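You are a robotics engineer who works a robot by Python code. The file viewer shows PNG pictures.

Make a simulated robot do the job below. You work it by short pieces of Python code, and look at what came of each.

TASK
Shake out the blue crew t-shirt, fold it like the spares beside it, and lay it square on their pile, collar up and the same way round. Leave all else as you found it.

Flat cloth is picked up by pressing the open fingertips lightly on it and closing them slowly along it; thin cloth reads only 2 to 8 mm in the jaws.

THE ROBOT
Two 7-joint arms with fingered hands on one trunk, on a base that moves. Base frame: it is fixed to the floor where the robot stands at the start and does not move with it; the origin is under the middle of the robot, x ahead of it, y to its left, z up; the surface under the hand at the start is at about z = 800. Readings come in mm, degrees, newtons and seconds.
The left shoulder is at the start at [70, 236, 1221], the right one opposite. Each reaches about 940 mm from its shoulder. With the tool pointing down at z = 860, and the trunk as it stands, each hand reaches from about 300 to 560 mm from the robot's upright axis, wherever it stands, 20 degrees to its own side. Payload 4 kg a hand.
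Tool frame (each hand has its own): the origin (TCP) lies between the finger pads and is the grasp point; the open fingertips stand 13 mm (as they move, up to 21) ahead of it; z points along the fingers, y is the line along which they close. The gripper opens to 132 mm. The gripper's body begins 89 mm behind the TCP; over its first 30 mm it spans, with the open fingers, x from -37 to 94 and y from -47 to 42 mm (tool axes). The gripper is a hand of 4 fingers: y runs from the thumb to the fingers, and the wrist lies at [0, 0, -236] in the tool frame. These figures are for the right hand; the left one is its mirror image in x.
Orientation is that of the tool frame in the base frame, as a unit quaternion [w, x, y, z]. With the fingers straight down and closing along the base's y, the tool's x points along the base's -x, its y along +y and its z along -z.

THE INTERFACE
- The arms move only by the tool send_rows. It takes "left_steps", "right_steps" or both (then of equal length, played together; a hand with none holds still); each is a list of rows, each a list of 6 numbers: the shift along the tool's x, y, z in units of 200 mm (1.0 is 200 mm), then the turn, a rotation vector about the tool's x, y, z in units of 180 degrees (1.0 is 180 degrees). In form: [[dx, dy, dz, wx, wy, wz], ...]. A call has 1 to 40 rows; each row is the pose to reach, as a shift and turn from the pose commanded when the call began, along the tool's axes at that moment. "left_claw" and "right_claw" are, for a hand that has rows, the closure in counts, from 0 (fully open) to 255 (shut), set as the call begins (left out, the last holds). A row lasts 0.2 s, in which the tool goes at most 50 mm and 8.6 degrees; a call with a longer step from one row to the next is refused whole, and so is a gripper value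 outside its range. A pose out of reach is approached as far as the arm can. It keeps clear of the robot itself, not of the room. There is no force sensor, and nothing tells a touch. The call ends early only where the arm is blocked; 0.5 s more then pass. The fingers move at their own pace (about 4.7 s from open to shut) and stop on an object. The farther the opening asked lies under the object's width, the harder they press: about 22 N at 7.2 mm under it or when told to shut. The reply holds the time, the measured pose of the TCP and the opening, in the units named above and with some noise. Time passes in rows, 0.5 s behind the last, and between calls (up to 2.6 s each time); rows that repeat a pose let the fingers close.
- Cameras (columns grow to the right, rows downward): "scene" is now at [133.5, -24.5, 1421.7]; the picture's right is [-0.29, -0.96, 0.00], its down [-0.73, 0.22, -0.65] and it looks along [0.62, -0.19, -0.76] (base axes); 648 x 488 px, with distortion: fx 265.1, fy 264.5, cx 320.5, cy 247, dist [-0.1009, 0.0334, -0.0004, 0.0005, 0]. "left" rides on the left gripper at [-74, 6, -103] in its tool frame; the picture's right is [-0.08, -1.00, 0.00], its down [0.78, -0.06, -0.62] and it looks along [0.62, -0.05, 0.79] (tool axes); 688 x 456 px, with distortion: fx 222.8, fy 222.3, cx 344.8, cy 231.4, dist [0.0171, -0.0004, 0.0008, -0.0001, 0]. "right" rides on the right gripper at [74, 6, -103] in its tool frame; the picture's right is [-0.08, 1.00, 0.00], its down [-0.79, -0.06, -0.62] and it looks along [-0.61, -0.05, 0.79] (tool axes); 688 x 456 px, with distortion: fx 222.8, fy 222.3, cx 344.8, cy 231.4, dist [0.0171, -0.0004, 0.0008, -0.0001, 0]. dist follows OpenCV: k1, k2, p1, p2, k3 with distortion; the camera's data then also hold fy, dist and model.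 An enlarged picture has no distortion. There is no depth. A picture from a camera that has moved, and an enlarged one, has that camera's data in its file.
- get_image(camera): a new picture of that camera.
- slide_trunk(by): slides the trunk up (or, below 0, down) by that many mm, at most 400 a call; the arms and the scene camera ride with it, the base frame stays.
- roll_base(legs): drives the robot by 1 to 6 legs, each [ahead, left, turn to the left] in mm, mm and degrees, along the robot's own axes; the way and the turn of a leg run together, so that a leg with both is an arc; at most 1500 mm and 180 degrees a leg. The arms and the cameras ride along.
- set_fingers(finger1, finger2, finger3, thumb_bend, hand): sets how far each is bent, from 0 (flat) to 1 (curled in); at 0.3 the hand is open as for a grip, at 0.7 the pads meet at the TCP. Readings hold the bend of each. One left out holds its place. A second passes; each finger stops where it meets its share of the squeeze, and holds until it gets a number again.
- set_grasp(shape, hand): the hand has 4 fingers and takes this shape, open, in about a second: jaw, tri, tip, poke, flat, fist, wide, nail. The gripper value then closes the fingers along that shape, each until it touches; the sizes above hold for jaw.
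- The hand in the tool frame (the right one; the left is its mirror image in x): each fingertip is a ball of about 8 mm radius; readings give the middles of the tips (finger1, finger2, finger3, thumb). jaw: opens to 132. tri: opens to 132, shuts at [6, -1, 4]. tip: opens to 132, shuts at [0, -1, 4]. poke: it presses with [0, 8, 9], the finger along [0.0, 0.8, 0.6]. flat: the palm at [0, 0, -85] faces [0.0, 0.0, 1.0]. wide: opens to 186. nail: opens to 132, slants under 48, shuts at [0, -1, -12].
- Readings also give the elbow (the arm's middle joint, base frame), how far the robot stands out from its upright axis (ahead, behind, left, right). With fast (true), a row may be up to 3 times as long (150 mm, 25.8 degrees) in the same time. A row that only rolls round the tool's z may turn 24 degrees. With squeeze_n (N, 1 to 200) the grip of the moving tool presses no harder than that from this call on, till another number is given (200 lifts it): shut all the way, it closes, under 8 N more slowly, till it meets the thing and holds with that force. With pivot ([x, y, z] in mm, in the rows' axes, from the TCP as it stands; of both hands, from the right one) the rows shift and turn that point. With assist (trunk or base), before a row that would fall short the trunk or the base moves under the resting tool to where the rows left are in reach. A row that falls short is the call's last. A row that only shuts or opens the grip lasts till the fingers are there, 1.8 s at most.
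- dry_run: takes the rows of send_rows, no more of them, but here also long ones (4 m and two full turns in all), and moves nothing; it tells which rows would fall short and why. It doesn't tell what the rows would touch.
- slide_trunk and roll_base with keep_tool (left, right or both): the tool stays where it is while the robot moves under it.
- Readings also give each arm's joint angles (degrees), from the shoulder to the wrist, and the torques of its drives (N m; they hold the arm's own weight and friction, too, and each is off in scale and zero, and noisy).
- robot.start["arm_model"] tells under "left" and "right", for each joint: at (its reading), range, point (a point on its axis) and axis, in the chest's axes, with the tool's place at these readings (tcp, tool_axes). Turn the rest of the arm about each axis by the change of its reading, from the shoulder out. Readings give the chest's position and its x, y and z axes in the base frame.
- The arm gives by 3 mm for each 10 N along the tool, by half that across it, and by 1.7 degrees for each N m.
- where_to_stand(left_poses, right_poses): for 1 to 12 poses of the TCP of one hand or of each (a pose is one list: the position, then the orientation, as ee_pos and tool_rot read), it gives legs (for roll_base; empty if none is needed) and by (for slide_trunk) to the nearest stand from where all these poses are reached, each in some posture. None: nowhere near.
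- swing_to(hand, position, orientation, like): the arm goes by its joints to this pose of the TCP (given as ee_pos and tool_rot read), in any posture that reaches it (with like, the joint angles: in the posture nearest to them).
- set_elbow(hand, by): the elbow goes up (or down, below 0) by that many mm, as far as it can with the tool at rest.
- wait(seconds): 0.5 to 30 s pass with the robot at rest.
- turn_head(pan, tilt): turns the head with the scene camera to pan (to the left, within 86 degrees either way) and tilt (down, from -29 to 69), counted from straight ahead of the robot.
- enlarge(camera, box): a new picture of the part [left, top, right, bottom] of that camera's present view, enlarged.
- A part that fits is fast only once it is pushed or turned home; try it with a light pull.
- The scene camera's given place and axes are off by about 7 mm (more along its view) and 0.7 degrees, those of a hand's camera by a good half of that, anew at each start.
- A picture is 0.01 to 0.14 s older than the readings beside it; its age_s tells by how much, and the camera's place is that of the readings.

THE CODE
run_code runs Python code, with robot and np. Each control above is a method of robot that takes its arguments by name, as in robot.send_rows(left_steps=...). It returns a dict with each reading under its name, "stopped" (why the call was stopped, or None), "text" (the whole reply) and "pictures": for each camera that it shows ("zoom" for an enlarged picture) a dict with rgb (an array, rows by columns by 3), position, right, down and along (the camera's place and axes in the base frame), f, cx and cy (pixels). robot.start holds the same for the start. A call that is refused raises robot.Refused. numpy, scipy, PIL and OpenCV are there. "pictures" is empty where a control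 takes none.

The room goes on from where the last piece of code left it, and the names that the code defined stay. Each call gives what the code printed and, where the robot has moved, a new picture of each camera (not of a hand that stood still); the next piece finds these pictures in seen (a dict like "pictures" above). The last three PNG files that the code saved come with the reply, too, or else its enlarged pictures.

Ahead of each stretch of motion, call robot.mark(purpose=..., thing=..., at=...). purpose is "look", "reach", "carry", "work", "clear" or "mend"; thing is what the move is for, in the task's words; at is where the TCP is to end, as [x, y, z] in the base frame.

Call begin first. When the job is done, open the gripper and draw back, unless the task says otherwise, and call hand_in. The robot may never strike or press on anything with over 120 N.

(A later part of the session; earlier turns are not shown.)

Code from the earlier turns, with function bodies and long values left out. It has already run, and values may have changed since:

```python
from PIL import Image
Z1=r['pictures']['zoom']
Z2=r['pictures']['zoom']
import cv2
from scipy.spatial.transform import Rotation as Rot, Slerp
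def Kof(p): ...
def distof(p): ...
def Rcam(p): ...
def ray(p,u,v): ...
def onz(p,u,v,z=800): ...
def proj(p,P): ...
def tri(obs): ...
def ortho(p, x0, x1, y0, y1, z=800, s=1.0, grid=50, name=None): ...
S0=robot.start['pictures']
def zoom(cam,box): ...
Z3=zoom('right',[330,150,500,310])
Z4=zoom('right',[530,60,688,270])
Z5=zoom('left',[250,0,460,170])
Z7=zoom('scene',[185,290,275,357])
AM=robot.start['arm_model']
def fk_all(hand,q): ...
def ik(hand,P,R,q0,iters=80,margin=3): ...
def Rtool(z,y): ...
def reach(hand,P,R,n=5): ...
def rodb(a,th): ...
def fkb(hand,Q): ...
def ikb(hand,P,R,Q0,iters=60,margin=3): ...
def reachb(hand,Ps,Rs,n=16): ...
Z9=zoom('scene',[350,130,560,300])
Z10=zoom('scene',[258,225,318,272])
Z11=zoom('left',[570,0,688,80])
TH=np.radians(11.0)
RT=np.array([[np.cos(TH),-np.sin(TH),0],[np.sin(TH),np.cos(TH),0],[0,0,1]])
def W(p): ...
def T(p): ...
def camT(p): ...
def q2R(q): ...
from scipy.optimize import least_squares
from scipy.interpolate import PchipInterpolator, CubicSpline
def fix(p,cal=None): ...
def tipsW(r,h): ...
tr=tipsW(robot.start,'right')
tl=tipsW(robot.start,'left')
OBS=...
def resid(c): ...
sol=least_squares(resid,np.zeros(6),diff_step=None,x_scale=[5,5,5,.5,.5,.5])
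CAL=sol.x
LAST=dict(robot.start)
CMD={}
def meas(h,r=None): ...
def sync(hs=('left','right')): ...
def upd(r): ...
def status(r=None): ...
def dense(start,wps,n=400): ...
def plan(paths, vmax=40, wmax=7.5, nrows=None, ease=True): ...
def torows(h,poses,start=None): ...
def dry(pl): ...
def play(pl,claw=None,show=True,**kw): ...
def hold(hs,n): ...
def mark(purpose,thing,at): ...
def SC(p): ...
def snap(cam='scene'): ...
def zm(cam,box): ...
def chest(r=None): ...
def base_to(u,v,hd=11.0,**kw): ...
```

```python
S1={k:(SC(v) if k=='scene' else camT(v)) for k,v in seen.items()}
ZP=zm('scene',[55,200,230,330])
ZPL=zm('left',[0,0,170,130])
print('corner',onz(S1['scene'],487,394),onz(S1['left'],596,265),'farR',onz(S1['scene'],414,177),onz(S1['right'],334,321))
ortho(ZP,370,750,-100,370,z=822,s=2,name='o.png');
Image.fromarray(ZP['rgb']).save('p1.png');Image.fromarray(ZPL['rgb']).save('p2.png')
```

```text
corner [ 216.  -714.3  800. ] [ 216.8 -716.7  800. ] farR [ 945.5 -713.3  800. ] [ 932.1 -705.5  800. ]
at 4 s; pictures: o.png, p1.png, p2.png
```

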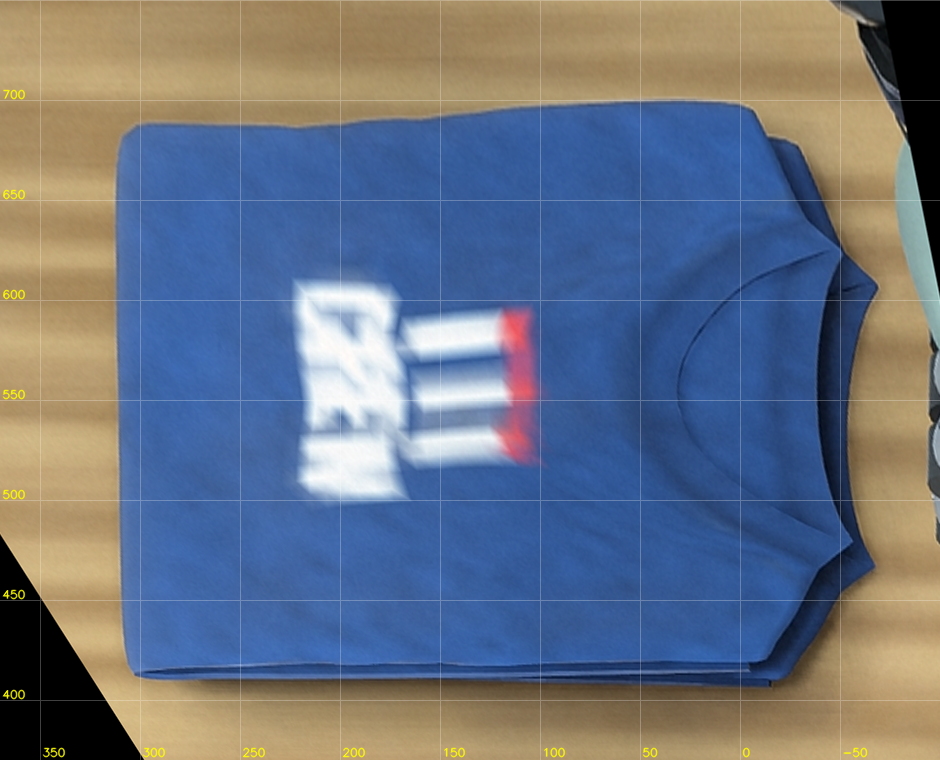

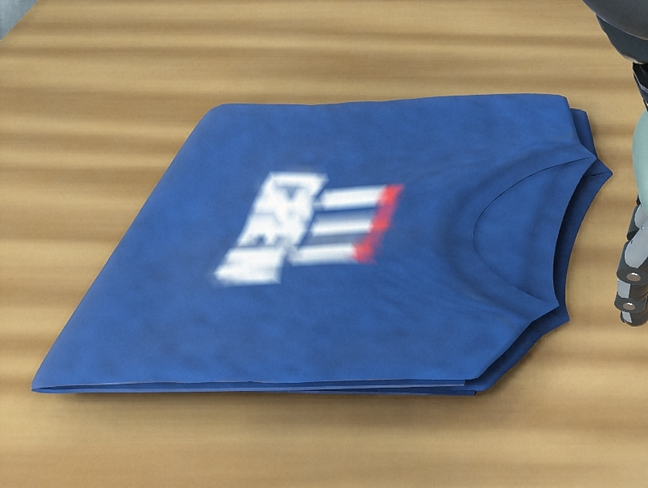

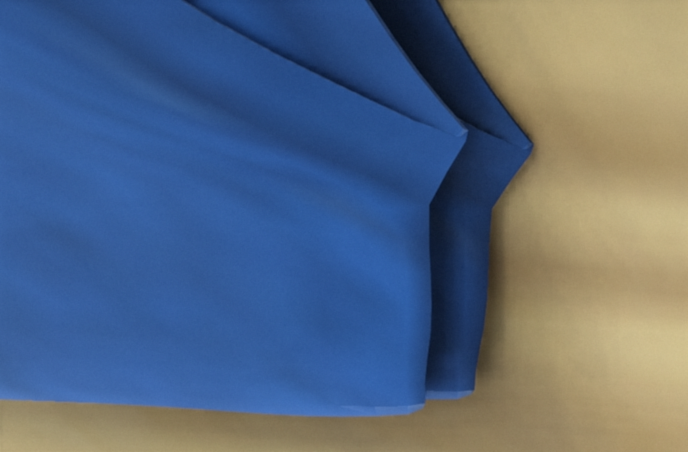

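```python
def Rdown(tilt=0,az=0,yaz=90):
    # fingers tilted from straight down by tilt toward azimuth az; closing line (thumb->fingers) toward azimuth yaz
    R=Rtool([0,0,-1],[np.cos(np.radians(yaz)),np.sin(np.radians(yaz)),0])
    ax=np.array([np.sin(np.radians(az)),-np.cos(np.radians(az)),0])
    return Rot.from_rotvec(ax*np.radians(tilt)).as_matrix()@R
print(Rdown(20,0,90).round(2).tolist())
pl=plan({'left':[([540,-160,975],Rdown(8,0,90)),([600,-135,915],Rdown(12,0,90))]})
d=dry(pl)
print(d.keys())
```

```text
[[-0.94, 0.0, 0.34], [0.0, 1.0, 0.0], [-0.34, 0.0, -0.94]]
every row is in reach
left fingertips at the last pose, as now bent (base frame): [[622.0, 60.0, 916.0], [600.0, 56.0, 911.0], [578.0, 52.0, 906.0], [629.0, -91.0, 912.0]]
dict_keys(['stopped', 'text', 'every row is in reach', 'left fingertips at the last pose, as now bent (base frame)', 'pictures'])
at 4 s; pictures: scene
```

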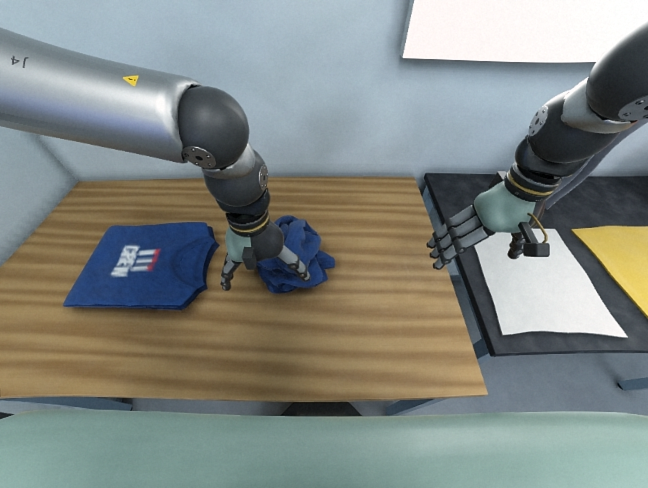

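```python
mark('reach','blue crew t-shirt',[600,-135,915])
play(pl,claw={'left':70})
print(LAST['left_fingertips'],LAST['left_bend'])
```

```text
t 6.5 stopped None base [84.6, -340.8, 10.9] chestT [  19.6 -352.6 1220.5]
left P [ 599.4 -133.4  915.8] cmd [ 600. -135.  915.] z [0.21, -0.0, -0.98] y [0.0, 1.0, -0.0] open 93.5 q [114.0, 37.7, -124.2, 104.0, -61.7, 2.7, -115.5]
right P [ 415.  -629.5 1046.9] cmd [ 415.  -630.9 1046.5] z [-0.01, -0.0, -1.0] y [0.01, 1.0, -0.0] open 132.0 q [-20.8, 137.5, 30.7, 132.0, -58.5, 31.7, 72.9]
[[-23.5, 56.2, 4.3], [0.7, 56.0, 5.9], [23.0, 55.9, 5.2], [-0.5, -56.8, 4.5]] [0.41, 0.41, 0.41, 0.42]
at 7 s; pictures: scene, left
```

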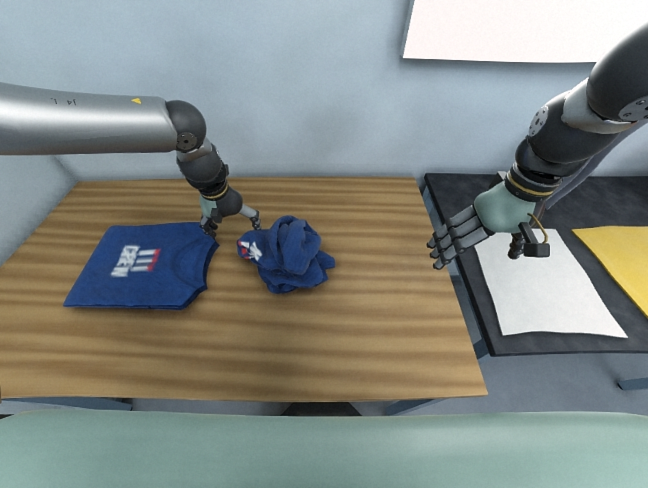

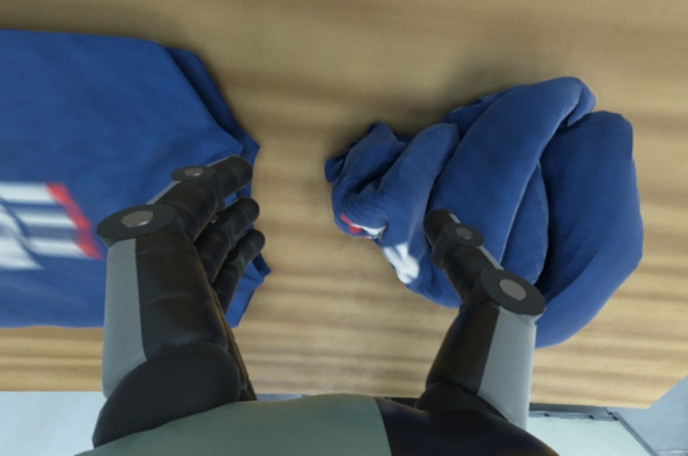

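```python
ZA=zm('left',[310,105,470,265])
ZB=zm('scene',[228,205,348,295])
```

```text
at 7 s; pictures: 022_zoom.png, 023_zoom.png
```

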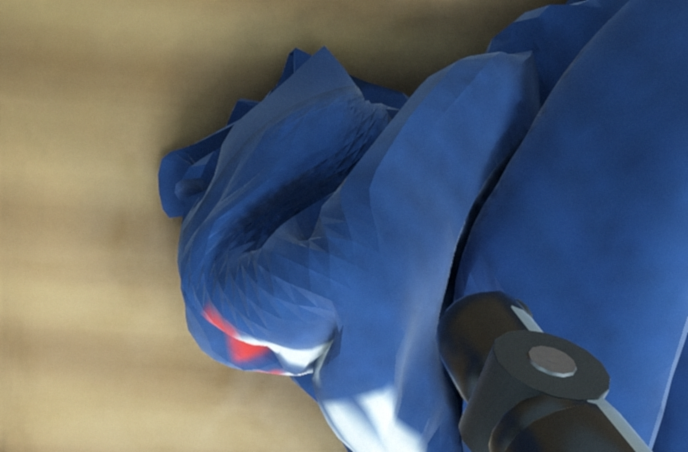

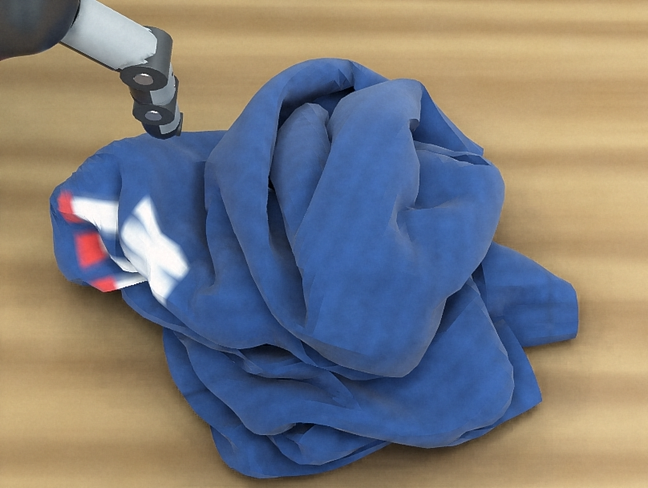

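```python
print('red',tri([(ZA,205,308),(ZB,64,194),(SC(Z10),146,252)]))
print('tab',tri([(ZA,161,156),(SC(Z10),78,360)]),onz(ZA,161,156,805),onz(ZA,168,215,805))
for z in (810,820,830): print(z,'tip',onz(ZA,325,47,z),'rib',onz(ZA,240,125,z),onz(ZA,185,240,z),'seam',onz(ZA,405,97,z))
print('pile tips',onz(camT(seen['left']),260,147,810),onz(camT(seen['left']),271,270,810))
```

```text
red (array([ 586. , -136.8,  867.3]), array([6.1, 3.7, 2.6]))
tab (array([ 614.5, -116.4,  798.9]), array([3.3, 3.3])) [ 616.  -113.5  805. ] [ 595.6 -116.7  805. ]
810 tip [ 653.8 -164.5  810. ] rib [ 628.6 -139.6  810. ] [ 588.2 -123.4  810. ] seam [ 641.2 -193.   810. ]
820 tip [ 653.7 -162.8  820. ] rib [ 629.5 -139.   820. ] [ 591.  -123.5  820. ] seam [ 641.6 -190.   820. ]
830 tip [ 653.5 -161.1  830. ] rib [ 630.5 -138.4  830. ] [ 593.8 -123.6  830. ] seam [ 642. -187.  830.]
pile tips [624.4 -53.2 810. ] [484.8 -53.5 810. ]
at 7 s; pictures: none, as the robot has not moved
```

```python
Rg=Rdown(8,0,62)
pl=plan({'left':[([622,-139,868],Rg),([624,-141,819],Rg)]},vmax=25)
mark('reach','blue crew t-shirt collar',[624,-141,819])
play(pl,claw={'left':115},show=False)
play(hold(['left'],6),claw={'left':255})
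print(LAST['left_fingertips'],LAST['left_bend'])
```

```text
t 12.3 stopped None base [84.6, -340.8, 10.9] chestT [  18.4 -353.6 1220.1]
left P [ 623.3 -143.5  825.6] cmd [ 624. -141.  819.] z [0.14, -0.01, -0.99] y [0.47, 0.88, 0.05] open 15.2 q [104.9, 29.0, -131.0, 90.0, -51.6, 6.4, -146.9]
right P [ 414.3 -630.4 1046.9] cmd [ 415.  -630.9 1046.5] z [-0.01, -0.0, -1.0] y [0.01, 1.0, -0.0] open 132.0 q [-20.8, 137.6, 30.7, 131.8, -58.5, 31.8, 72.8]
[[-23.3, -7.3, 0.8], [0.2, -3.0, 2.8], [23.1, -5.1, 2.7], [0.3, -28.8, 0.8]] [0.76, 0.74, 0.75, 0.56]
at 12 s; pictures: scene, left
```

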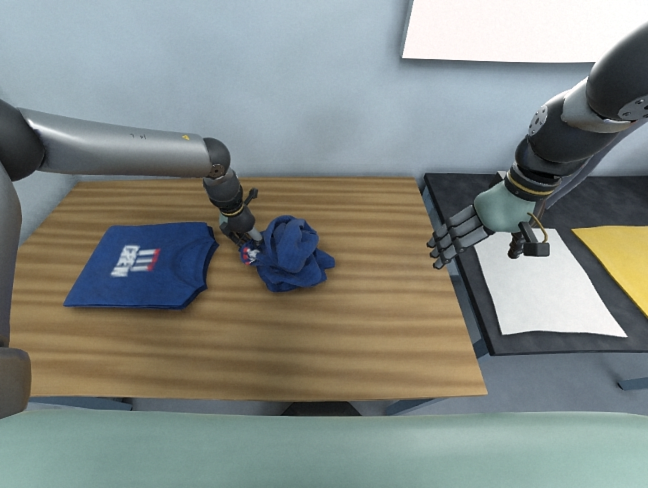

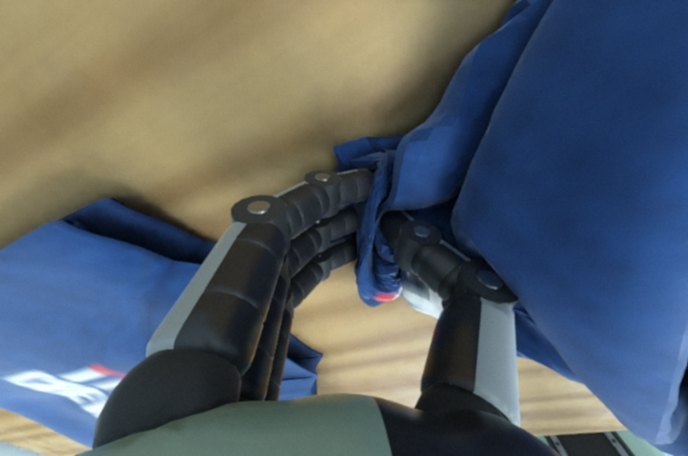

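```python
status()
def track(h,poses,q0=None,dz=0):
    C,RC=chest();C=C+[0,0,dz];q=np.array(q0 if q0 is not None else LAST[h+'_joint angles'],float);out=[]
    for P,R in poses:
        q,ep,er=ik(h,RC.T@(P-C),RC.T@R,q);out.append((q.copy(),ep,er))
    return out
def showtrack(h,poses,step=4,**kw):
    o=track(h,poses,**kw);C,RC=chest()
    for i in list(range(0,len(o),step))+[len(o)-1]:
        q,ep,er=o[i];print(i,poses[i][0],q,'err %.1f %.1f'%(ep,er),'elbow',RC@fk_all(h,q)[2][3]+C+[0,0,kw.get('dz',0)])
    print('max err',max(e[1] for e in o),max(e[2] for e in o))
def Rhor(az,pitch=0,hand='left',roll=0):
    # fingers toward azimuth az, pitched down by pitch; camera on top
    z=np.array([np.cos(np.radians(az))*np.cos(np.radians(pitch)),np.sin(np.radians(az))*np.cos(np.radians(pitch)),-np.sin(np.radians(pitch))])
    y=np.array([-np.sin(np.radians(az)),np.cos(np.radians(az)),0])*(1 if hand=='left' else -1)
    return Rtool(z,y)@Rot.from_rotvec([0,0,np.radians(roll)]).as_matrix()
for az,pitch in ((-35,15),(-50,30)):
    pl=plan({'left':[([618,-165,900],Rg),([590,-260,1100],Rhor(az,55)),([560,-310,1350],Rhor(az,pitch))]})
    print(az,pitch,len(pl['left']));showtrack('left',pl['left']);dry(pl)
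```

```text
t 12.3 stopped None base [84.6, -340.8, 10.9] chestT [  18.4 -353.6 1220.1]
left P [ 623.3 -143.5  825.6] cmd [ 624. -141.  819.] z [0.14, -0.01, -0.99] y [0.47, 0.88, 0.05] open 15.2 q [104.9, 29.0, -131.0, 90.0, -51.6, 6.4, -146.9]
right P [ 414.3 -630.4 1046.9] cmd [ 415.  -630.9 1046.5] z [-0.01, -0.0, -1.0] y [0.01, 1.0, -0.0] open 132.0 q [-20.8, 137.6, 30.7, 131.8, -58.5, 31.8, 72.8]
-35 15 16
0 [ 623.2 -144.6  832.9] [ 105.4   28.1 -130.9   89.6  -52.7    6.8 -146.3] err 0.1 0.0 elbow [ 398.9   22.8 1285.3]
4 [ 609.2 -198.6  971.8] [ 119.5   34.1 -123.   105.1  -56.6    7.1 -139.7] err 0.0 0.0 elbow [ 358.9   53.4 1355. ]
8 [ 588.3 -263.7 1112.8] [ 130.3   42.9 -113.3  119.7  -52.3    2.1 -133.9] err 0.0 0.0 elbow [ 304.8   95.7 1388.8]
12 [ 569.8 -299.4 1264.1] [ 138.9   49.9 -104.5  128.9  -47.3   -8.5 -127. ] err 0.0 0.0 elbow [ 256.3  127.  1401.7]
15 [ 560. -310. 1350.] [ 142.2   52.1 -100.5  130.2  -43.9  -14.5 -125.7] err 0.2 0.0 elbow [ 238.4  136.  1405.1]
max err 0.23512674282814702 0.014726046404600764
every row is in reach
left fingertips at the last pose, as now bent (base frame): [[611.0, -205.0, 1373.0], [608.0, -200.0, 1350.0], [601.0, -199.0, 1328.0], [596.0, -223.0, 1351.0]]
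-50 30 16
0 [ 623.2 -144.6  832.9] [ 105.4   28.1 -130.9   89.6  -52.7    6.8 -146.3] err 0.1 0.0 elbow [ 398.9   22.8 1285.3]
4 [ 609.2 -198.6  971.8] [ 119.6   35.1 -123.6  104.3  -55.     9.4 -146. ] err 0.0 0.0 elbow [ 356.3   58.3 1353.8]
8 [ 588.3 -263.7 1112.8] [ 129.2   45.7 -114.6  115.2  -47.4   12.1 -152.3] err 0.0 0.0 elbow [ 299.9  109.3 1376.9]
12 [ 569.8 -299.4 1264.1] [ 137.9   49.6 -105.1  117.3  -45.3   14.4 -144.2] err 0.0 0.0 elbow [ 260.2  125.7 1399.6]
15 [ 560. -310. 1350.] [ 142.    50.5 -100.5  115.1  -43.9   15.8 -141. ] err 0.2 0.0 elbow [ 243.3  129.2 1410.2]
max err 0.2033071982487037 0.014726046404600764
every row is in reach
left fingertips at the last pose, as now bent (base frame): [[612.0, -209.0, 1370.0], [607.0, -200.0, 1349.0], [596.0, -194.0, 1330.0], [589.0, -219.0, 1350.0]]
at 12 s; pictures: scene
```

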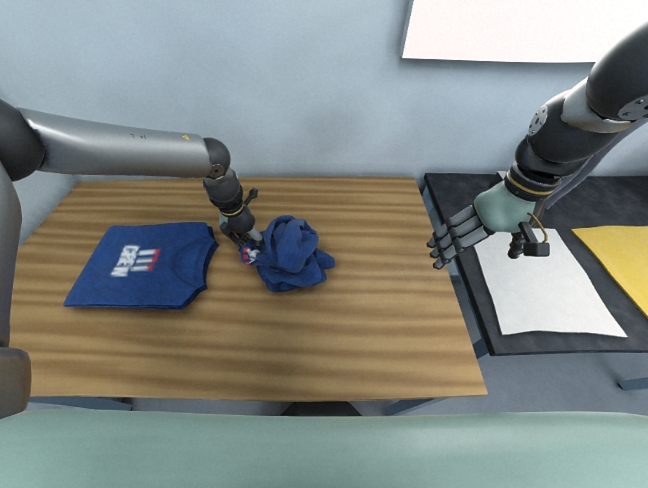

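```python
mark('carry','blue crew t-shirt',[560,-310,1590])
pl=plan({'left':[([618,-165,900],Rg),([590,-260,1100],Rhor(-50,55)),([560,-310,1350],Rhor(-50,30))]},vmax=35)
play(pl)
print(LAST['left_fingertips'])
```

```text
t 16.4 stopped None base [84.6, -340.8, 10.9] chestT [  19.2 -352.3 1220.1]
left P [ 558.5 -308.3 1351. ] cmd [ 560. -310. 1350.] z [0.56, -0.66, -0.5] y [0.77, 0.64, -0.0] open 11.0 q [141.9, 50.9, -99.1, 115.7, -45.1, 15.9, -140.5]
right P [ 415.3 -629.3 1046.8] cmd [ 415.  -630.9 1046.5] z [-0.01, -0.0, -1.0] y [0.01, 1.0, -0.0] open 132.0 q [-20.8, 137.6, 30.7, 131.8, -58.5, 31.8, 72.9]
[[-22.9, -8.5, 0.8], [-0.7, -1.9, 4.3], [23.1, -5.1, 2.7], [-0.6, -26.4, 2.0]]
at 16 s; pictures: scene, left
```

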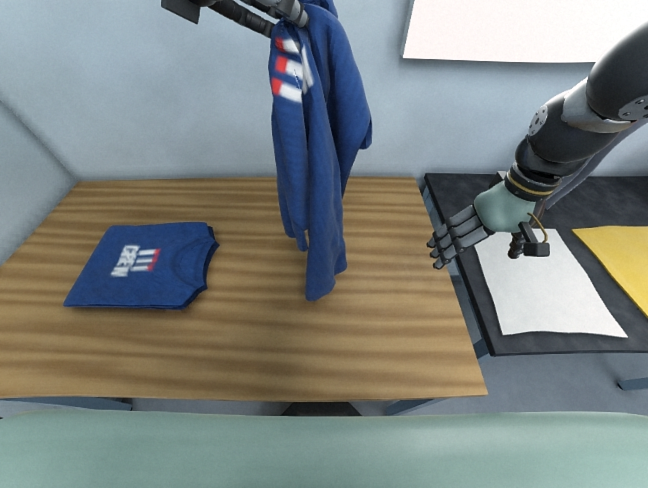

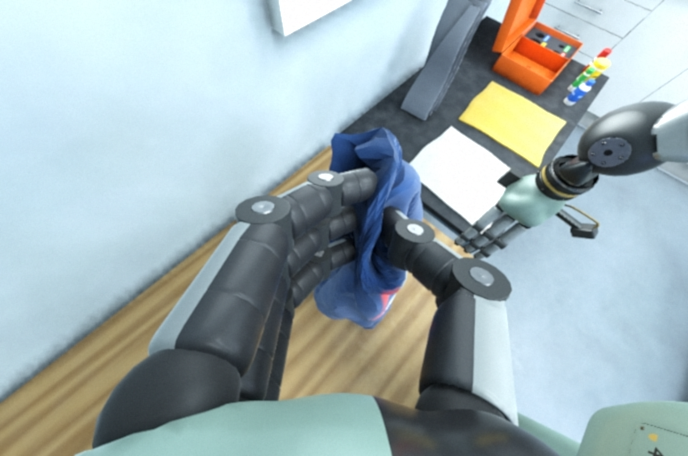

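```python
upd(robot.slide_trunk(by=235));sync()
upd(robot.turn_head(pan=0,tilt=35));status()
```

```text
t 23.8 stopped None base [84.6, -340.8, 10.9] chestT [  19.9 -352.5 1454.8]
left P [ 559.3 -308.9 1585.6] cmd [ 559.8 -308.9 1585.1] z [0.56, -0.66, -0.5] y [0.77, 0.64, -0.0] open 11.0 q [143.1, 50.8, -100.7, 115.8, -44.0, 16.1, -140.1]
right P [ 415.7 -629.6 1281.7] cmd [ 416.2 -629.5 1281.7] z [-0.01, -0.0, -1.0] y [0.01, 1.0, -0.0] open 132.0 q [-20.8, 137.5, 30.7, 131.9, -58.6, 31.8, 72.8]
at 24 s; pictures: scene, right, left
```

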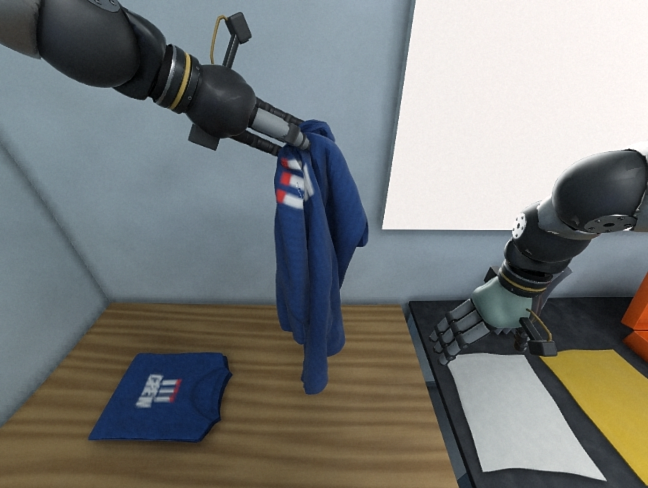

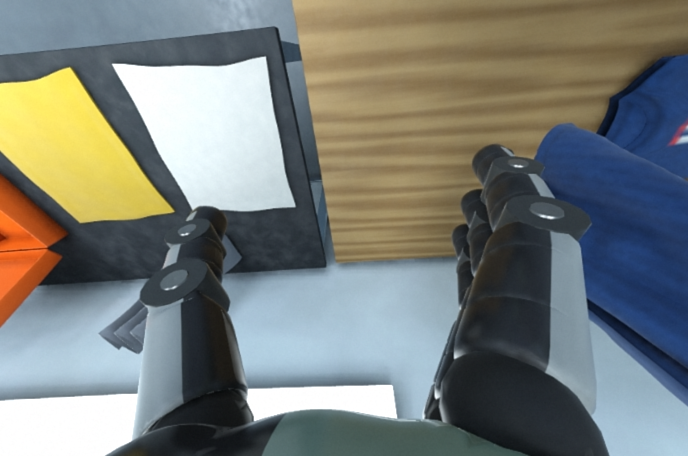

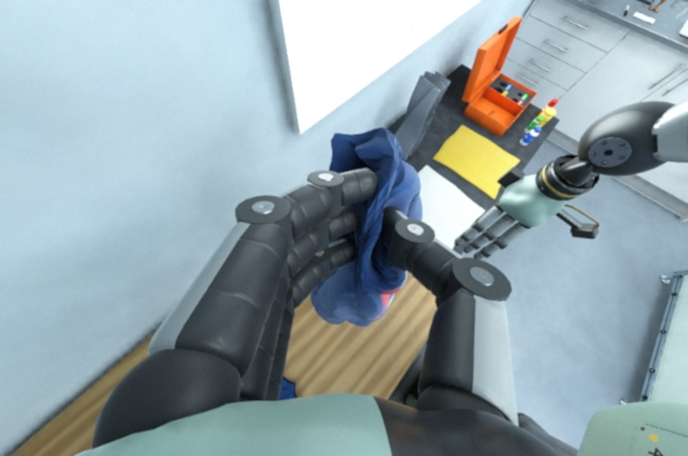

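```python
S2={k:(SC(v) if k=='scene' else camT(v)) for k,v in seen.items()}
H1=zm('scene',[235,110,415,270])
H2=zm('scene',[225,240,425,405])
H3=zm('left',[290,115,460,335])
```

```text
at 24 s; pictures: 035_zoom.png, 036_zoom.png, 037_zoom.png
```

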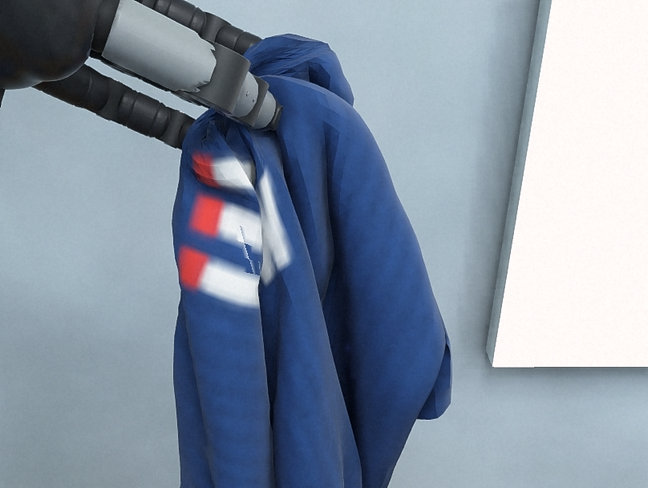

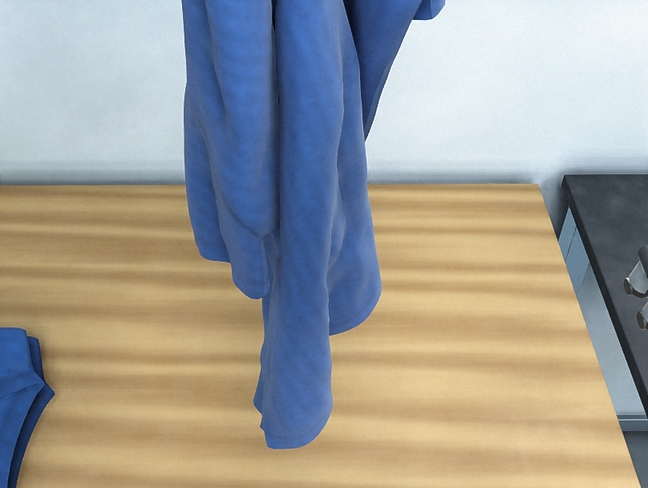

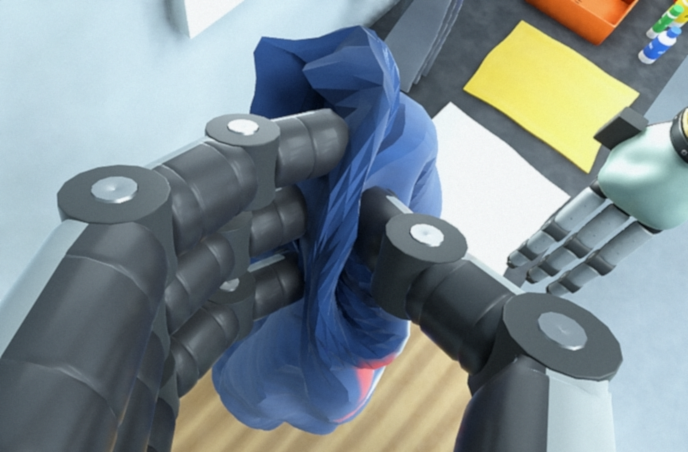

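```python
def sols(h,P,R,n=40,dz=0):
    C,RC=chest();C=C+[0,0,dz]
    ok,Q=reachb(h,(RC.T@(np.array(P,float)-C))[None],(RC.T@R)[None],n)
    Q=Q[0][ok[0]];lo,hi=np.array(AM[h]['range']).T
    m=np.minimum(Q-lo,hi-Q).min(1) if len(Q) else np.array([])
    return Q[np.argsort(-m)],np.sort(m)[::-1]
def R2q(R):
    q=Rot.from_matrix(RT@R).as_quat();return [float(q[3]),float(q[0]),float(q[1]),float(q[2])]
print('tipA',tri([(H3,365,28),(H1,290,36)]),'red',tri([(H3,365,395),(H1,190,268)]))
def onplane(p,u,v,axis,val):
    d=ray(p,u,v);o=np.array(p['position'],float);return o+d*(val-o[axis])/d[axis]
for uv in ((345,105),(385,170),(420,260),(450,345),(440,415)): print(uv,onplane(H1,*uv,0,560))
C,RC=chest()
for roll in (180,0):
    Rp=Rhor(85,25,'right',roll);Q,m=sols('right',[560,-500,1550],Rp)
    print('roll',roll)
    for q,mm in list(zip(Q,m))[:8]: print(q,round(mm),RC@fk_all('right',q)[2][3]+C)
```

```text
tipA (array([ 572.7, -348.2, 1612. ]), array([4.3, 4.3])) red (array([ 504.1, -299.4, 1520.8]), array([1.4, 1.4]))
(345, 105) [ 560.  -372.  1580.5]
(385, 170) [ 560.  -393.5 1548.8]
(420, 260) [ 560.  -415.8 1499.4]
(450, 345) [ 560.  -438.3 1445.6]
(440, 415) [ 560.  -437.7 1394.9]
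roll 180
[118.2  60.1 -87.9  94.4 -47.6  55.5  -8.9] 36 [ 259.2 -874.3 1551. ]
[ 136.1   59.7 -115.5   96.8  -24.2   59.1    3.6] 31 [ 231.2 -874.4 1589.8]
[ 140.3   58.8 -122.4   97.2  -17.6   59.7    7.2] 25 [ 225.3 -872.2 1600.3]
[-34.3 123.1  48.1  97.6  -7.5  60.2  12.7] 24 [ 218.1 -867.  1616.3]
[-33.6 123.4  46.8  97.6  -6.1  60.2  13.5] 24 [ 217.2 -866.1 1618.5]
[-32.4 124.   44.5  97.7  -3.4  60.3  14.9] 23 [ 215.8 -864.3 1622.6]
[107.3  57.9 -70.9  92.1 -61.1  51.7 -15.7] 23 [ 280.3 -867.5 1527.6]
[-43.5 120.3  63.9  96.9 -23.6  59.2   4. ] 22 [ 230.6 -874.2 1590.7]
roll 0
[ -27.5  127.6   34.    97.6   10.1   60.1 -157.7] 14 [ 210.6 -853.1 1643.4]
[100.1  55.1 -58.9  90.2 -70.7  47.9 159.8] 12 [ 297.4 -858.8 1510.1]
[101.3  55.7 -60.9  90.5 -69.1  48.6 160.5] 12 [ 294.5 -860.5 1513.1]
[ 96.   52.8 -51.3  88.8 -76.8  44.9 157.1] 7 [ 309.3 -851.2 1498.7]
[110.7  58.8 -76.3  92.9 -56.9  53.  166.4] 6 [ 273.2 -870.3 1535.1]
[111.4  59.  -77.4  93.1 -55.9  53.3 166.9] 5 [ 271.7 -870.8 1536.7]
[111.7  59.  -77.8  93.1 -55.6  53.4 167. ] 5 [ 271.3 -870.9 1537.2]
[ 94.5  51.8 -48.4  88.3 -79.1  43.6 156.2] 5 [ 314.  -847.8 1494.3]
at 24 s; pictures: none, as the robot has not moved
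```

```python
Rp=Rhor(85,25,'right',180);qg=np.array([118.2,60.1,-87.9,94.4,-47.6,55.5,-8.9]);q0=np.array(LAST['right_joint angles'])
for s in np.linspace(0,1,9):
    p,R,pts,_=fk_all('right',q0+(qg-q0)*s);print(round(s,2),RC@p+C,'elbow',RC@pts[3]+C)
```

```text
0.0 [ 412.5 -629.2 1283.1] elbow [ 203.4 -811.3 1695.2]
0.12 [ 437.9 -678.4 1330.5] elbow [ 126.4 -857.1 1672.9]
0.25 [ 453.5 -709.6 1363.3] elbow [  73.7 -893.6 1622.4]
0.38 [ 471.1 -717.7 1385.2] elbow [  55.2 -919.4 1559.1]
0.5 [ 495.1 -701.2 1405.3] elbow [  72.1 -933.2 1501.3]
0.62 [ 522.  -662.6 1432.2] elbow [ 116.4 -935.  1465.3]
0.75 [ 544.2 -608.9 1467.9] elbow [ 173.8 -925.  1461.5]
0.88 [ 556.4 -550.6 1508.8] elbow [ 226.7 -904.3 1492.2]
1.0 [ 559.6 -500.  1550. ] elbow [ 259.  -874.4 1551. ]
at 24 s; pictures: none, as the robot has not moved
```

```python
def swing(h,P,R,like=None):
    kw=dict(hand=h,position=[float(x) for x in W(P)],orientation=R2q(R))
    if like is not None: kw['like']=[float(x) for x in like]
    r=upd(robot.swing_to(**kw));sync([h]);status();return r
mark('reach','blue crew t-shirt shoulder',[560,-500,1550])
swing('right',[560,-500,1550],Rp,qg);
```

```text
t 30.3 stopped None base [84.6, -340.8, 10.9] chestT [  20.5 -352.9 1455.2]
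left P [ 559.1 -309.1 1585.5] cmd [ 559.8 -308.9 1585.1] z [0.56, -0.66, -0.5] y [0.77, 0.64, -0.0] open 11.0 q [143.1, 50.8, -100.7, 115.9, -44.1, 16.0, -140.0]
right P [ 560.2 -500.4 1549.5] cmd [ 560.2 -500.4 1549.5] z [0.08, 0.9, -0.42] y [-1.0, 0.09, -0.0] open 132.0 q [115.6, 60.4, -83.7, 95.1, -50.1, 54.3, -9.7]
at 30 s; pictures: scene, right
```

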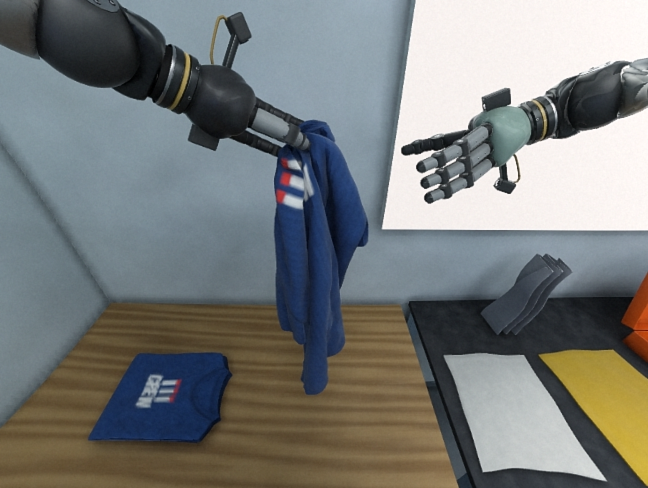

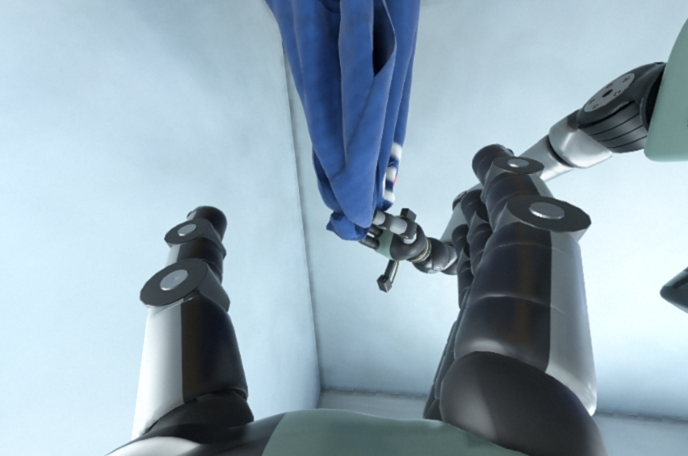

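```python
R1=zm('right',[230,0,470,255]);R2=zm('right',[290,110,430,250])
H4=zm('scene',[280,112,400,262])
def save(p,name,rot=False,pts=None,scale=1,gain=1):
    im=np.clip(np.array(p['rgb']).astype(float)*gain,0,255).astype(np.uint8).copy()
    if pts is not None:
        for i,uv in enumerate(proj(p,pts)):
            if np.all(np.abs(uv)<5000):
                cv2.circle(im,(int(uv[0]),int(uv[1])),3,(255,255,0),1);cv2.putText(im,str(i),(int(uv[0])+4,int(uv[1])-4),cv2.FONT_HERSHEY_SIMPLEX,.4,(255,255,0),1,cv2.LINE_AA)
    if rot: im=im[::-1,::-1]
    I=Image.fromarray(im)
    if scale!=1: I=I.resize((int(I.width*scale),int(I.height*scale)),Image.BICUBIC)
    I.save(name)
save(R1,'a.png',gain=1.2);save(R2,'b.png',gain=1.2);save(H4,'c.png',gain=1.4)
```

```text
at 30 s; pictures: a.png, b.png, c.png
```

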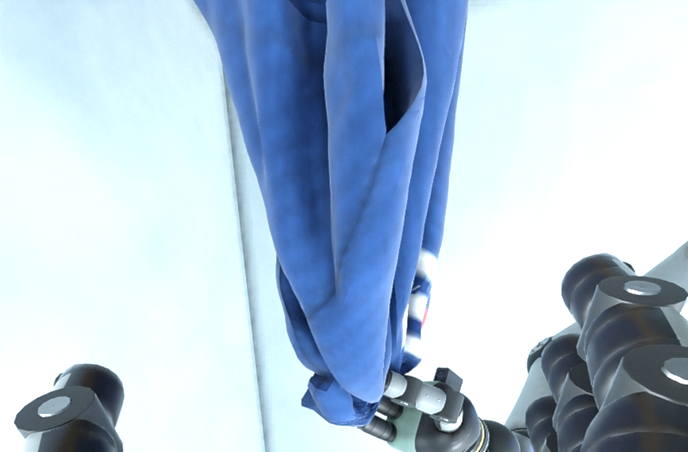

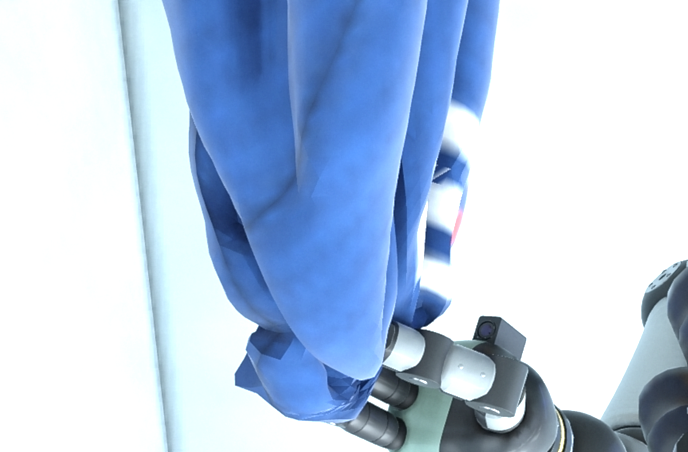

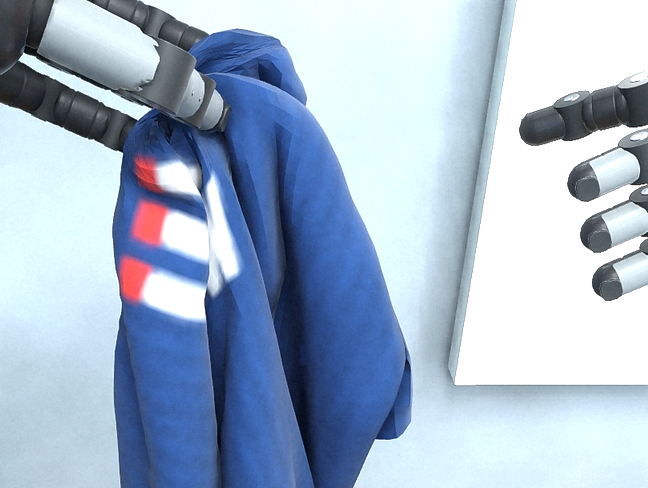

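```python
im=np.clip(H4['rgb']*1.4,0,255).astype(np.uint8).copy()
for j,uv in enumerate([(307,317),(335,292),(360,220),(385,133),(425,80),(350,395)]):
    for v in range(-460,-340,20):
        X=onplane(R1,*uv,1,v);p=proj(H4,X)[0];cv2.circle(im,(int(p[0]),int(p[1])),2,(255,60*j,0),-1)
        if v in(-460,-400): cv2.putText(im,'%d:%d'%(j,v),(int(p[0])+3,int(p[1])),cv2.FONT_HERSHEY_SIMPLEX,.4,(255,0,0),1,cv2.LINE_AA)
    print(j,[onplane(R1,*uv,1,v) for v in (-440,-420,-400,-380)])
Image.fromarray(im).save('a.png')
print(proj(H4,T(tipsW(LAST,'right'))),proj(R2,T(tipsW(LAST,'left'))))
```

```text
0 [array([ 578.4, -440. , 1524.7]), array([ 582.2, -420. , 1524.7]), array([ 586. , -400. , 1524.6]), array([ 589.8, -380. , 1524.6])]
1 [array([ 564.8, -440. , 1514.8]), array([ 567.1, -420. , 1513.7]), array([ 569.5, -400. , 1512.5]), array([ 571.8, -380. , 1511.4])]
2 [array([ 552.1, -440. , 1486.4]), array([ 553. , -420. , 1482.1]), array([ 554. , -400. , 1477.9]), array([ 554.9, -380. , 1473.7])]
3 [array([ 540.3, -440. , 1455.1]), array([ 539.9, -420. , 1447.5]), array([ 539.6, -400. , 1439.8]), array([ 539.3, -380. , 1432.2])]
4 [array([ 524.2, -440. , 1438.8]), array([ 522.1, -420. , 1429.4]), array([ 520., -400., 1420.]), array([ 517.9, -380. , 1410.6])]
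5 [array([ 561. , -440. , 1561.7]), array([ 562.9, -420. , 1565.7]), array([ 564.9, -400. , 1569.7]), array([ 566.8, -380. , 1573.7])]
[[600.4 286.9]
 [590.9 238.6]
 [576.3 185.8]
 [525.5 131.4]] [[352.4 410. ]
 [351.5 357.5]
 [375.1 308.6]
 [398.5 364.4]]
at 30 s; pictures: a.png
```

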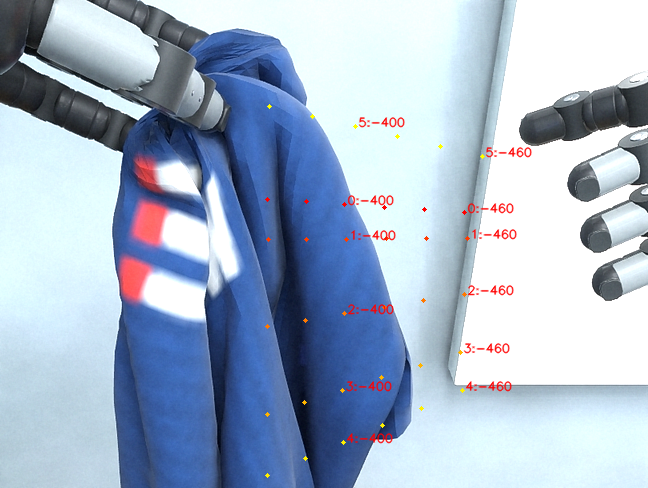

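```python
Ra=Rhor(88,25,'right',180)
pl=plan({'right':[([567,-440,1531],Ra),([567,-388,1506],Ra)]},vmax=22)
mark('reach','blue crew t-shirt shoulder',[567,-388,1506])
play(pl,claw={'right':105})
```

```text
t 32.5 stopped None base [84.6, -340.8, 10.9] chestT [  20.7 -352.4 1454.8]
left P [ 558.7 -308.5 1585.5] cmd [ 559.8 -308.9 1585.1] z [0.56, -0.66, -0.5] y [0.77, 0.64, -0.0] open 11.0 q [143.2, 50.9, -100.6, 116.0, -44.1, 16.1, -140.0]
right P [ 566.6 -387.3 1506. ] cmd [ 567. -388. 1506.] z [0.03, 0.9, -0.43] y [-1.0, 0.03, 0.0] open 77.4 q [108.5, 50.2, -82.6, 99.2, -40.8, 43.6, -3.3]
at 32 s; pictures: scene, right
```

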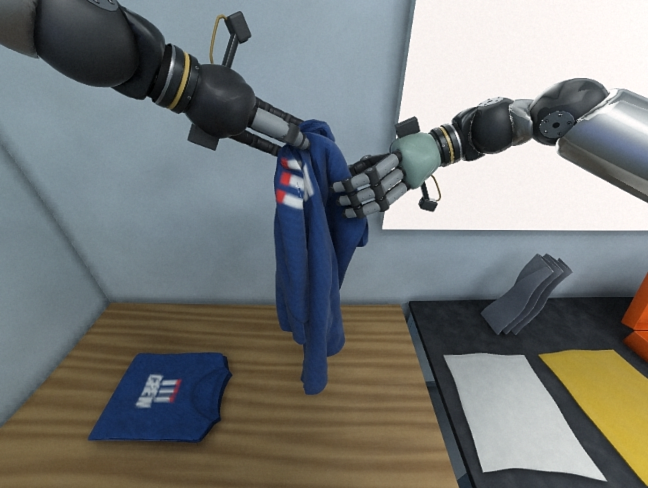

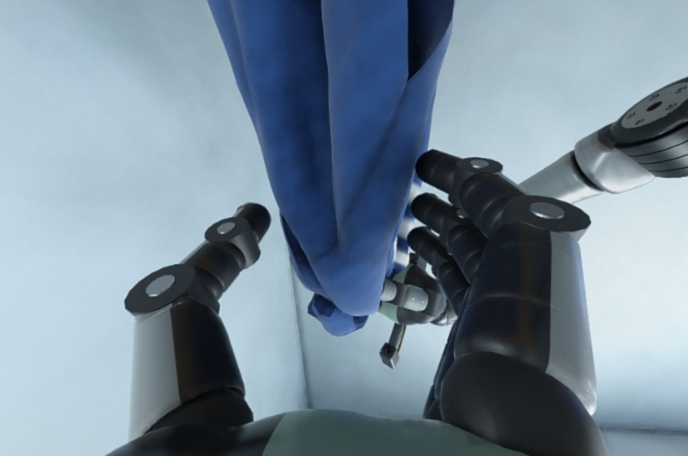

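```python
R3=camT(seen['right'])
X,res=tri([(R1,335,292),(R3,337,246)]);P,R=meas('right');print(X,res,'tool',R.T@(X-P))
X2,res=tri([(R1,385,133),(R3,408,79)]);print(X2,res,'tool',R.T@(X2-P))
X3,res=tri([(R1,307,317),(R3,311,262)]);print(X3,res,'tool',R.T@(X3-P))
```

```text
[ 569.1 -408.3 1513. ] [0.6 0.6] tool [  2.6  -3.1 -21.9]
[ 540.2 -431.9 1452.8] [0.7 0.7] tool [ 67.6  24.9 -18.2]
[ 586.3 -396.9 1524.6] [0.2 0.2] tool [-13.1 -20.  -16.1]
at 32 s; pictures: none, as the robot has not moved
```

```python
play(hold(['right'],5),claw={'right':255})
print(LAST['right_fingertips'],LAST['right_bend'])
```

```text
t 34.8 stopped None base [84.6, -340.8, 10.9] chestT [  20.8 -352.5 1454.8]
left P [ 559.  -308.6 1585.5] cmd [ 559.8 -308.9 1585.1] z [0.56, -0.66, -0.5] y [0.77, 0.64, -0.0] open 11.0 q [143.2, 50.9, -100.6, 116.0, -44.1, 16.1, -140.0]
right P [ 566.7 -387.4 1505.9] cmd [ 567. -388. 1506.] z [0.03, 0.9, -0.43] y [-1.0, 0.03, 0.0] open 19.8 q [108.5, 50.2, -82.6, 99.2, -40.8, 43.6, -3.3]
[[23.2, 16.6, 4.7], [0.0, 17.2, 5.4], [-23.2, 16.8, 5.1], [-0.3, -20.3, 3.0]] [0.65, 0.65, 0.65, 0.63]
at 35 s; pictures: scene, right
```

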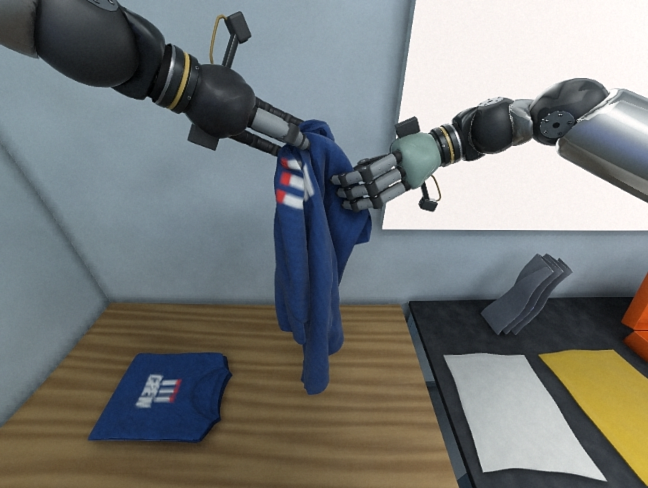

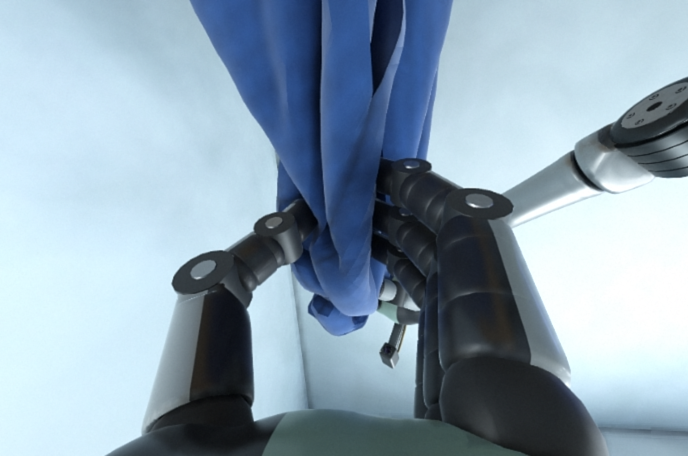

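```python
play(hold(['right'],3))
print(LAST['right_fingertips'],LAST['right_bend'])
RL0=CMD['left'][1]
pl=plan({'right':[([560,-400,1540],Rhor(85,32,'right',180)),([545,-430,1610],Rhor(78,45,'right',180)),([540,-440,1625],Rhor(75,52,'right',180))],
         'left':[([548,-296,1590],RL0),([520,-235,1540],Rhor(-55,28,'left',-25)),([510,-200,1380],Rhor(-65,22,'left',-80))]})
print(len(pl['left']));showtrack('right',pl['right'],step=6);showtrack('left',pl['left'],step=6);dry(pl);
```

```text
t 38.2 stopped None base [84.6, -340.8, 10.9] chestT [  20.8 -352.5 1454.8]
left P [ 559.1 -308.7 1585.4] cmd [ 559.8 -308.9 1585.1] z [0.56, -0.66, -0.5] y [0.77, 0.64, -0.0] open 11.0 q [143.2, 50.8, -100.6, 116.0, -44.1, 16.0, -140.0]
right P [ 566.6 -387.3 1506. ] cmd [ 567. -388. 1506.] z [0.03, 0.9, -0.43] y [-1.0, 0.03, 0.0] open 0.0 q [108.5, 50.2, -82.6, 99.2, -40.8, 43.6, -3.3]
[[22.5, -3.4, 2.5], [0.2, 10.9, 7.8], [-22.6, 0.6, 4.2], [-1.0, -7.3, 4.4]] [0.75, 0.67, 0.73, 0.7]
13
0 [ 564.4 -392.3 1518.6] [111.3  49.7 -83.1  98.2 -43.7  43.9  -2.8] err 0.0 0.0 elbow [ 314.1 -834.2 1548.8]
6 [ 542.7 -434.6 1617.2] [139.   37.8 -94.   82.4 -72.   53.1  -6.7] err 0.2 0.0 elbow [ 279.1 -777.2 1675.2]
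12 [ 540. -440. 1625.] [143.9  32.9 -99.3  77.5 -77.6  55.8 -10.4] err 0.0 0.0 elbow [ 270.6 -751.8 1701.3]
12 [ 540. -440. 1625.] [143.9  32.9 -99.3  77.5 -77.6  55.8 -10.4] err 0.0 0.0 elbow [ 270.6 -751.8 1701.3]
max err 0.18620270133595412 0.044470368254539656
0 [ 555.6 -304.9 1588. ] [ 143.3   51.1 -100.7  115.7  -44.3   16.6 -140.3] err 0.0 0.0 elbow [ 239.9  133.4 1645.4]
6 [ 515.4 -219.8 1502.1] [ 135.9   74.8 -102.5  128.2  -40.1   21.5 -117.9] err 0.0 0.0 elbow [ 179.7  210.  1536.5]
12 [ 510. -200. 1380.] [ 120.6   85.4 -113.   131.   -25.2   20.7 -101.1] err 0.1 0.0 elbow [ 146.3  226.8 1473.2]
12 [ 510. -200. 1380.] [ 120.6   85.4 -113.   131.   -25.2   20.7 -101.1] err 0.1 0.0 elbow [ 146.3  226.8 1473.2]
max err 0.27536539781981567 0.01974890153495556
every row is in reach
left fingertips at the last pose, as now bent (base frame): [[559.0, -91.0, 1391.0], [541.0, -103.0, 1381.0], [521.0, -114.0, 1380.0], [541.0, -111.0, 1403.0]]
right fingertips at the last pose, as now bent (base frame): [[616.0, -345.0, 1610.0], [603.0, -323.0, 1619.0], [615.0, -308.0, 1636.0], [622.0, -326.0, 1622.0]]
at 38 s; pictures: scene, right
```

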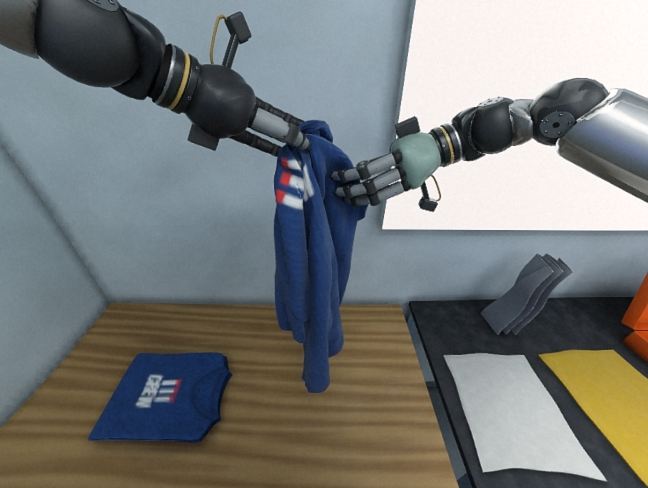

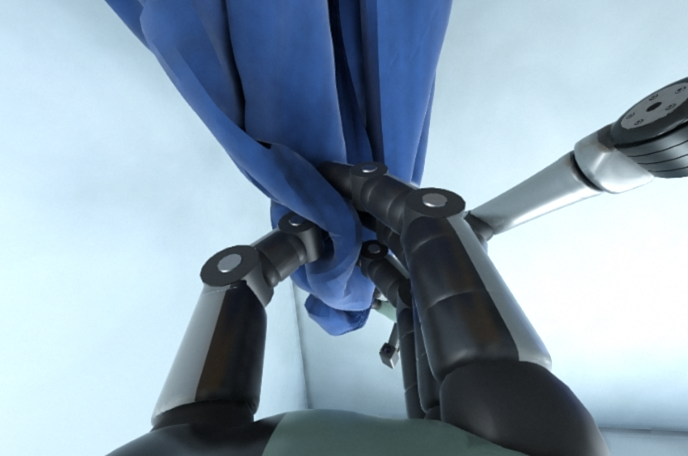

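```python
pl={h:[CMD[h]]*4+pl[h] for h in pl}
mark('reach','blue crew t-shirt other shoulder',[510,-200,1380])
play(pl,claw={'left':80})
print(LAST['right_fingertips'])
```

```text
t 43.9 stopped None base [84.6, -340.8, 10.9] chestT [  19.9 -351.5 1455.1]
left P [ 510.3 -199.6 1380.2] cmd [ 510. -200. 1380.] z [0.39, -0.84, -0.37] y [0.01, 0.41, -0.91] open 88.0 q [118.7, 85.8, -110.9, 131.4, -25.3, 20.7, -101.3]
right P [ 539.9 -439.9 1625.1] cmd [ 540. -440. 1625.] z [0.16, 0.59, -0.79] y [-0.97, 0.26, -0.0] open 0.0 q [148.0, 33.4, -105.9, 80.1, -70.2, 59.2, -6.1]
[[22.5, -3.4, 2.5], [0.5, 12.0, 8.3], [-22.9, -4.1, 2.5], [-0.3, -6.6, 2.4]]
at 44 s; pictures: scene, right, left
```

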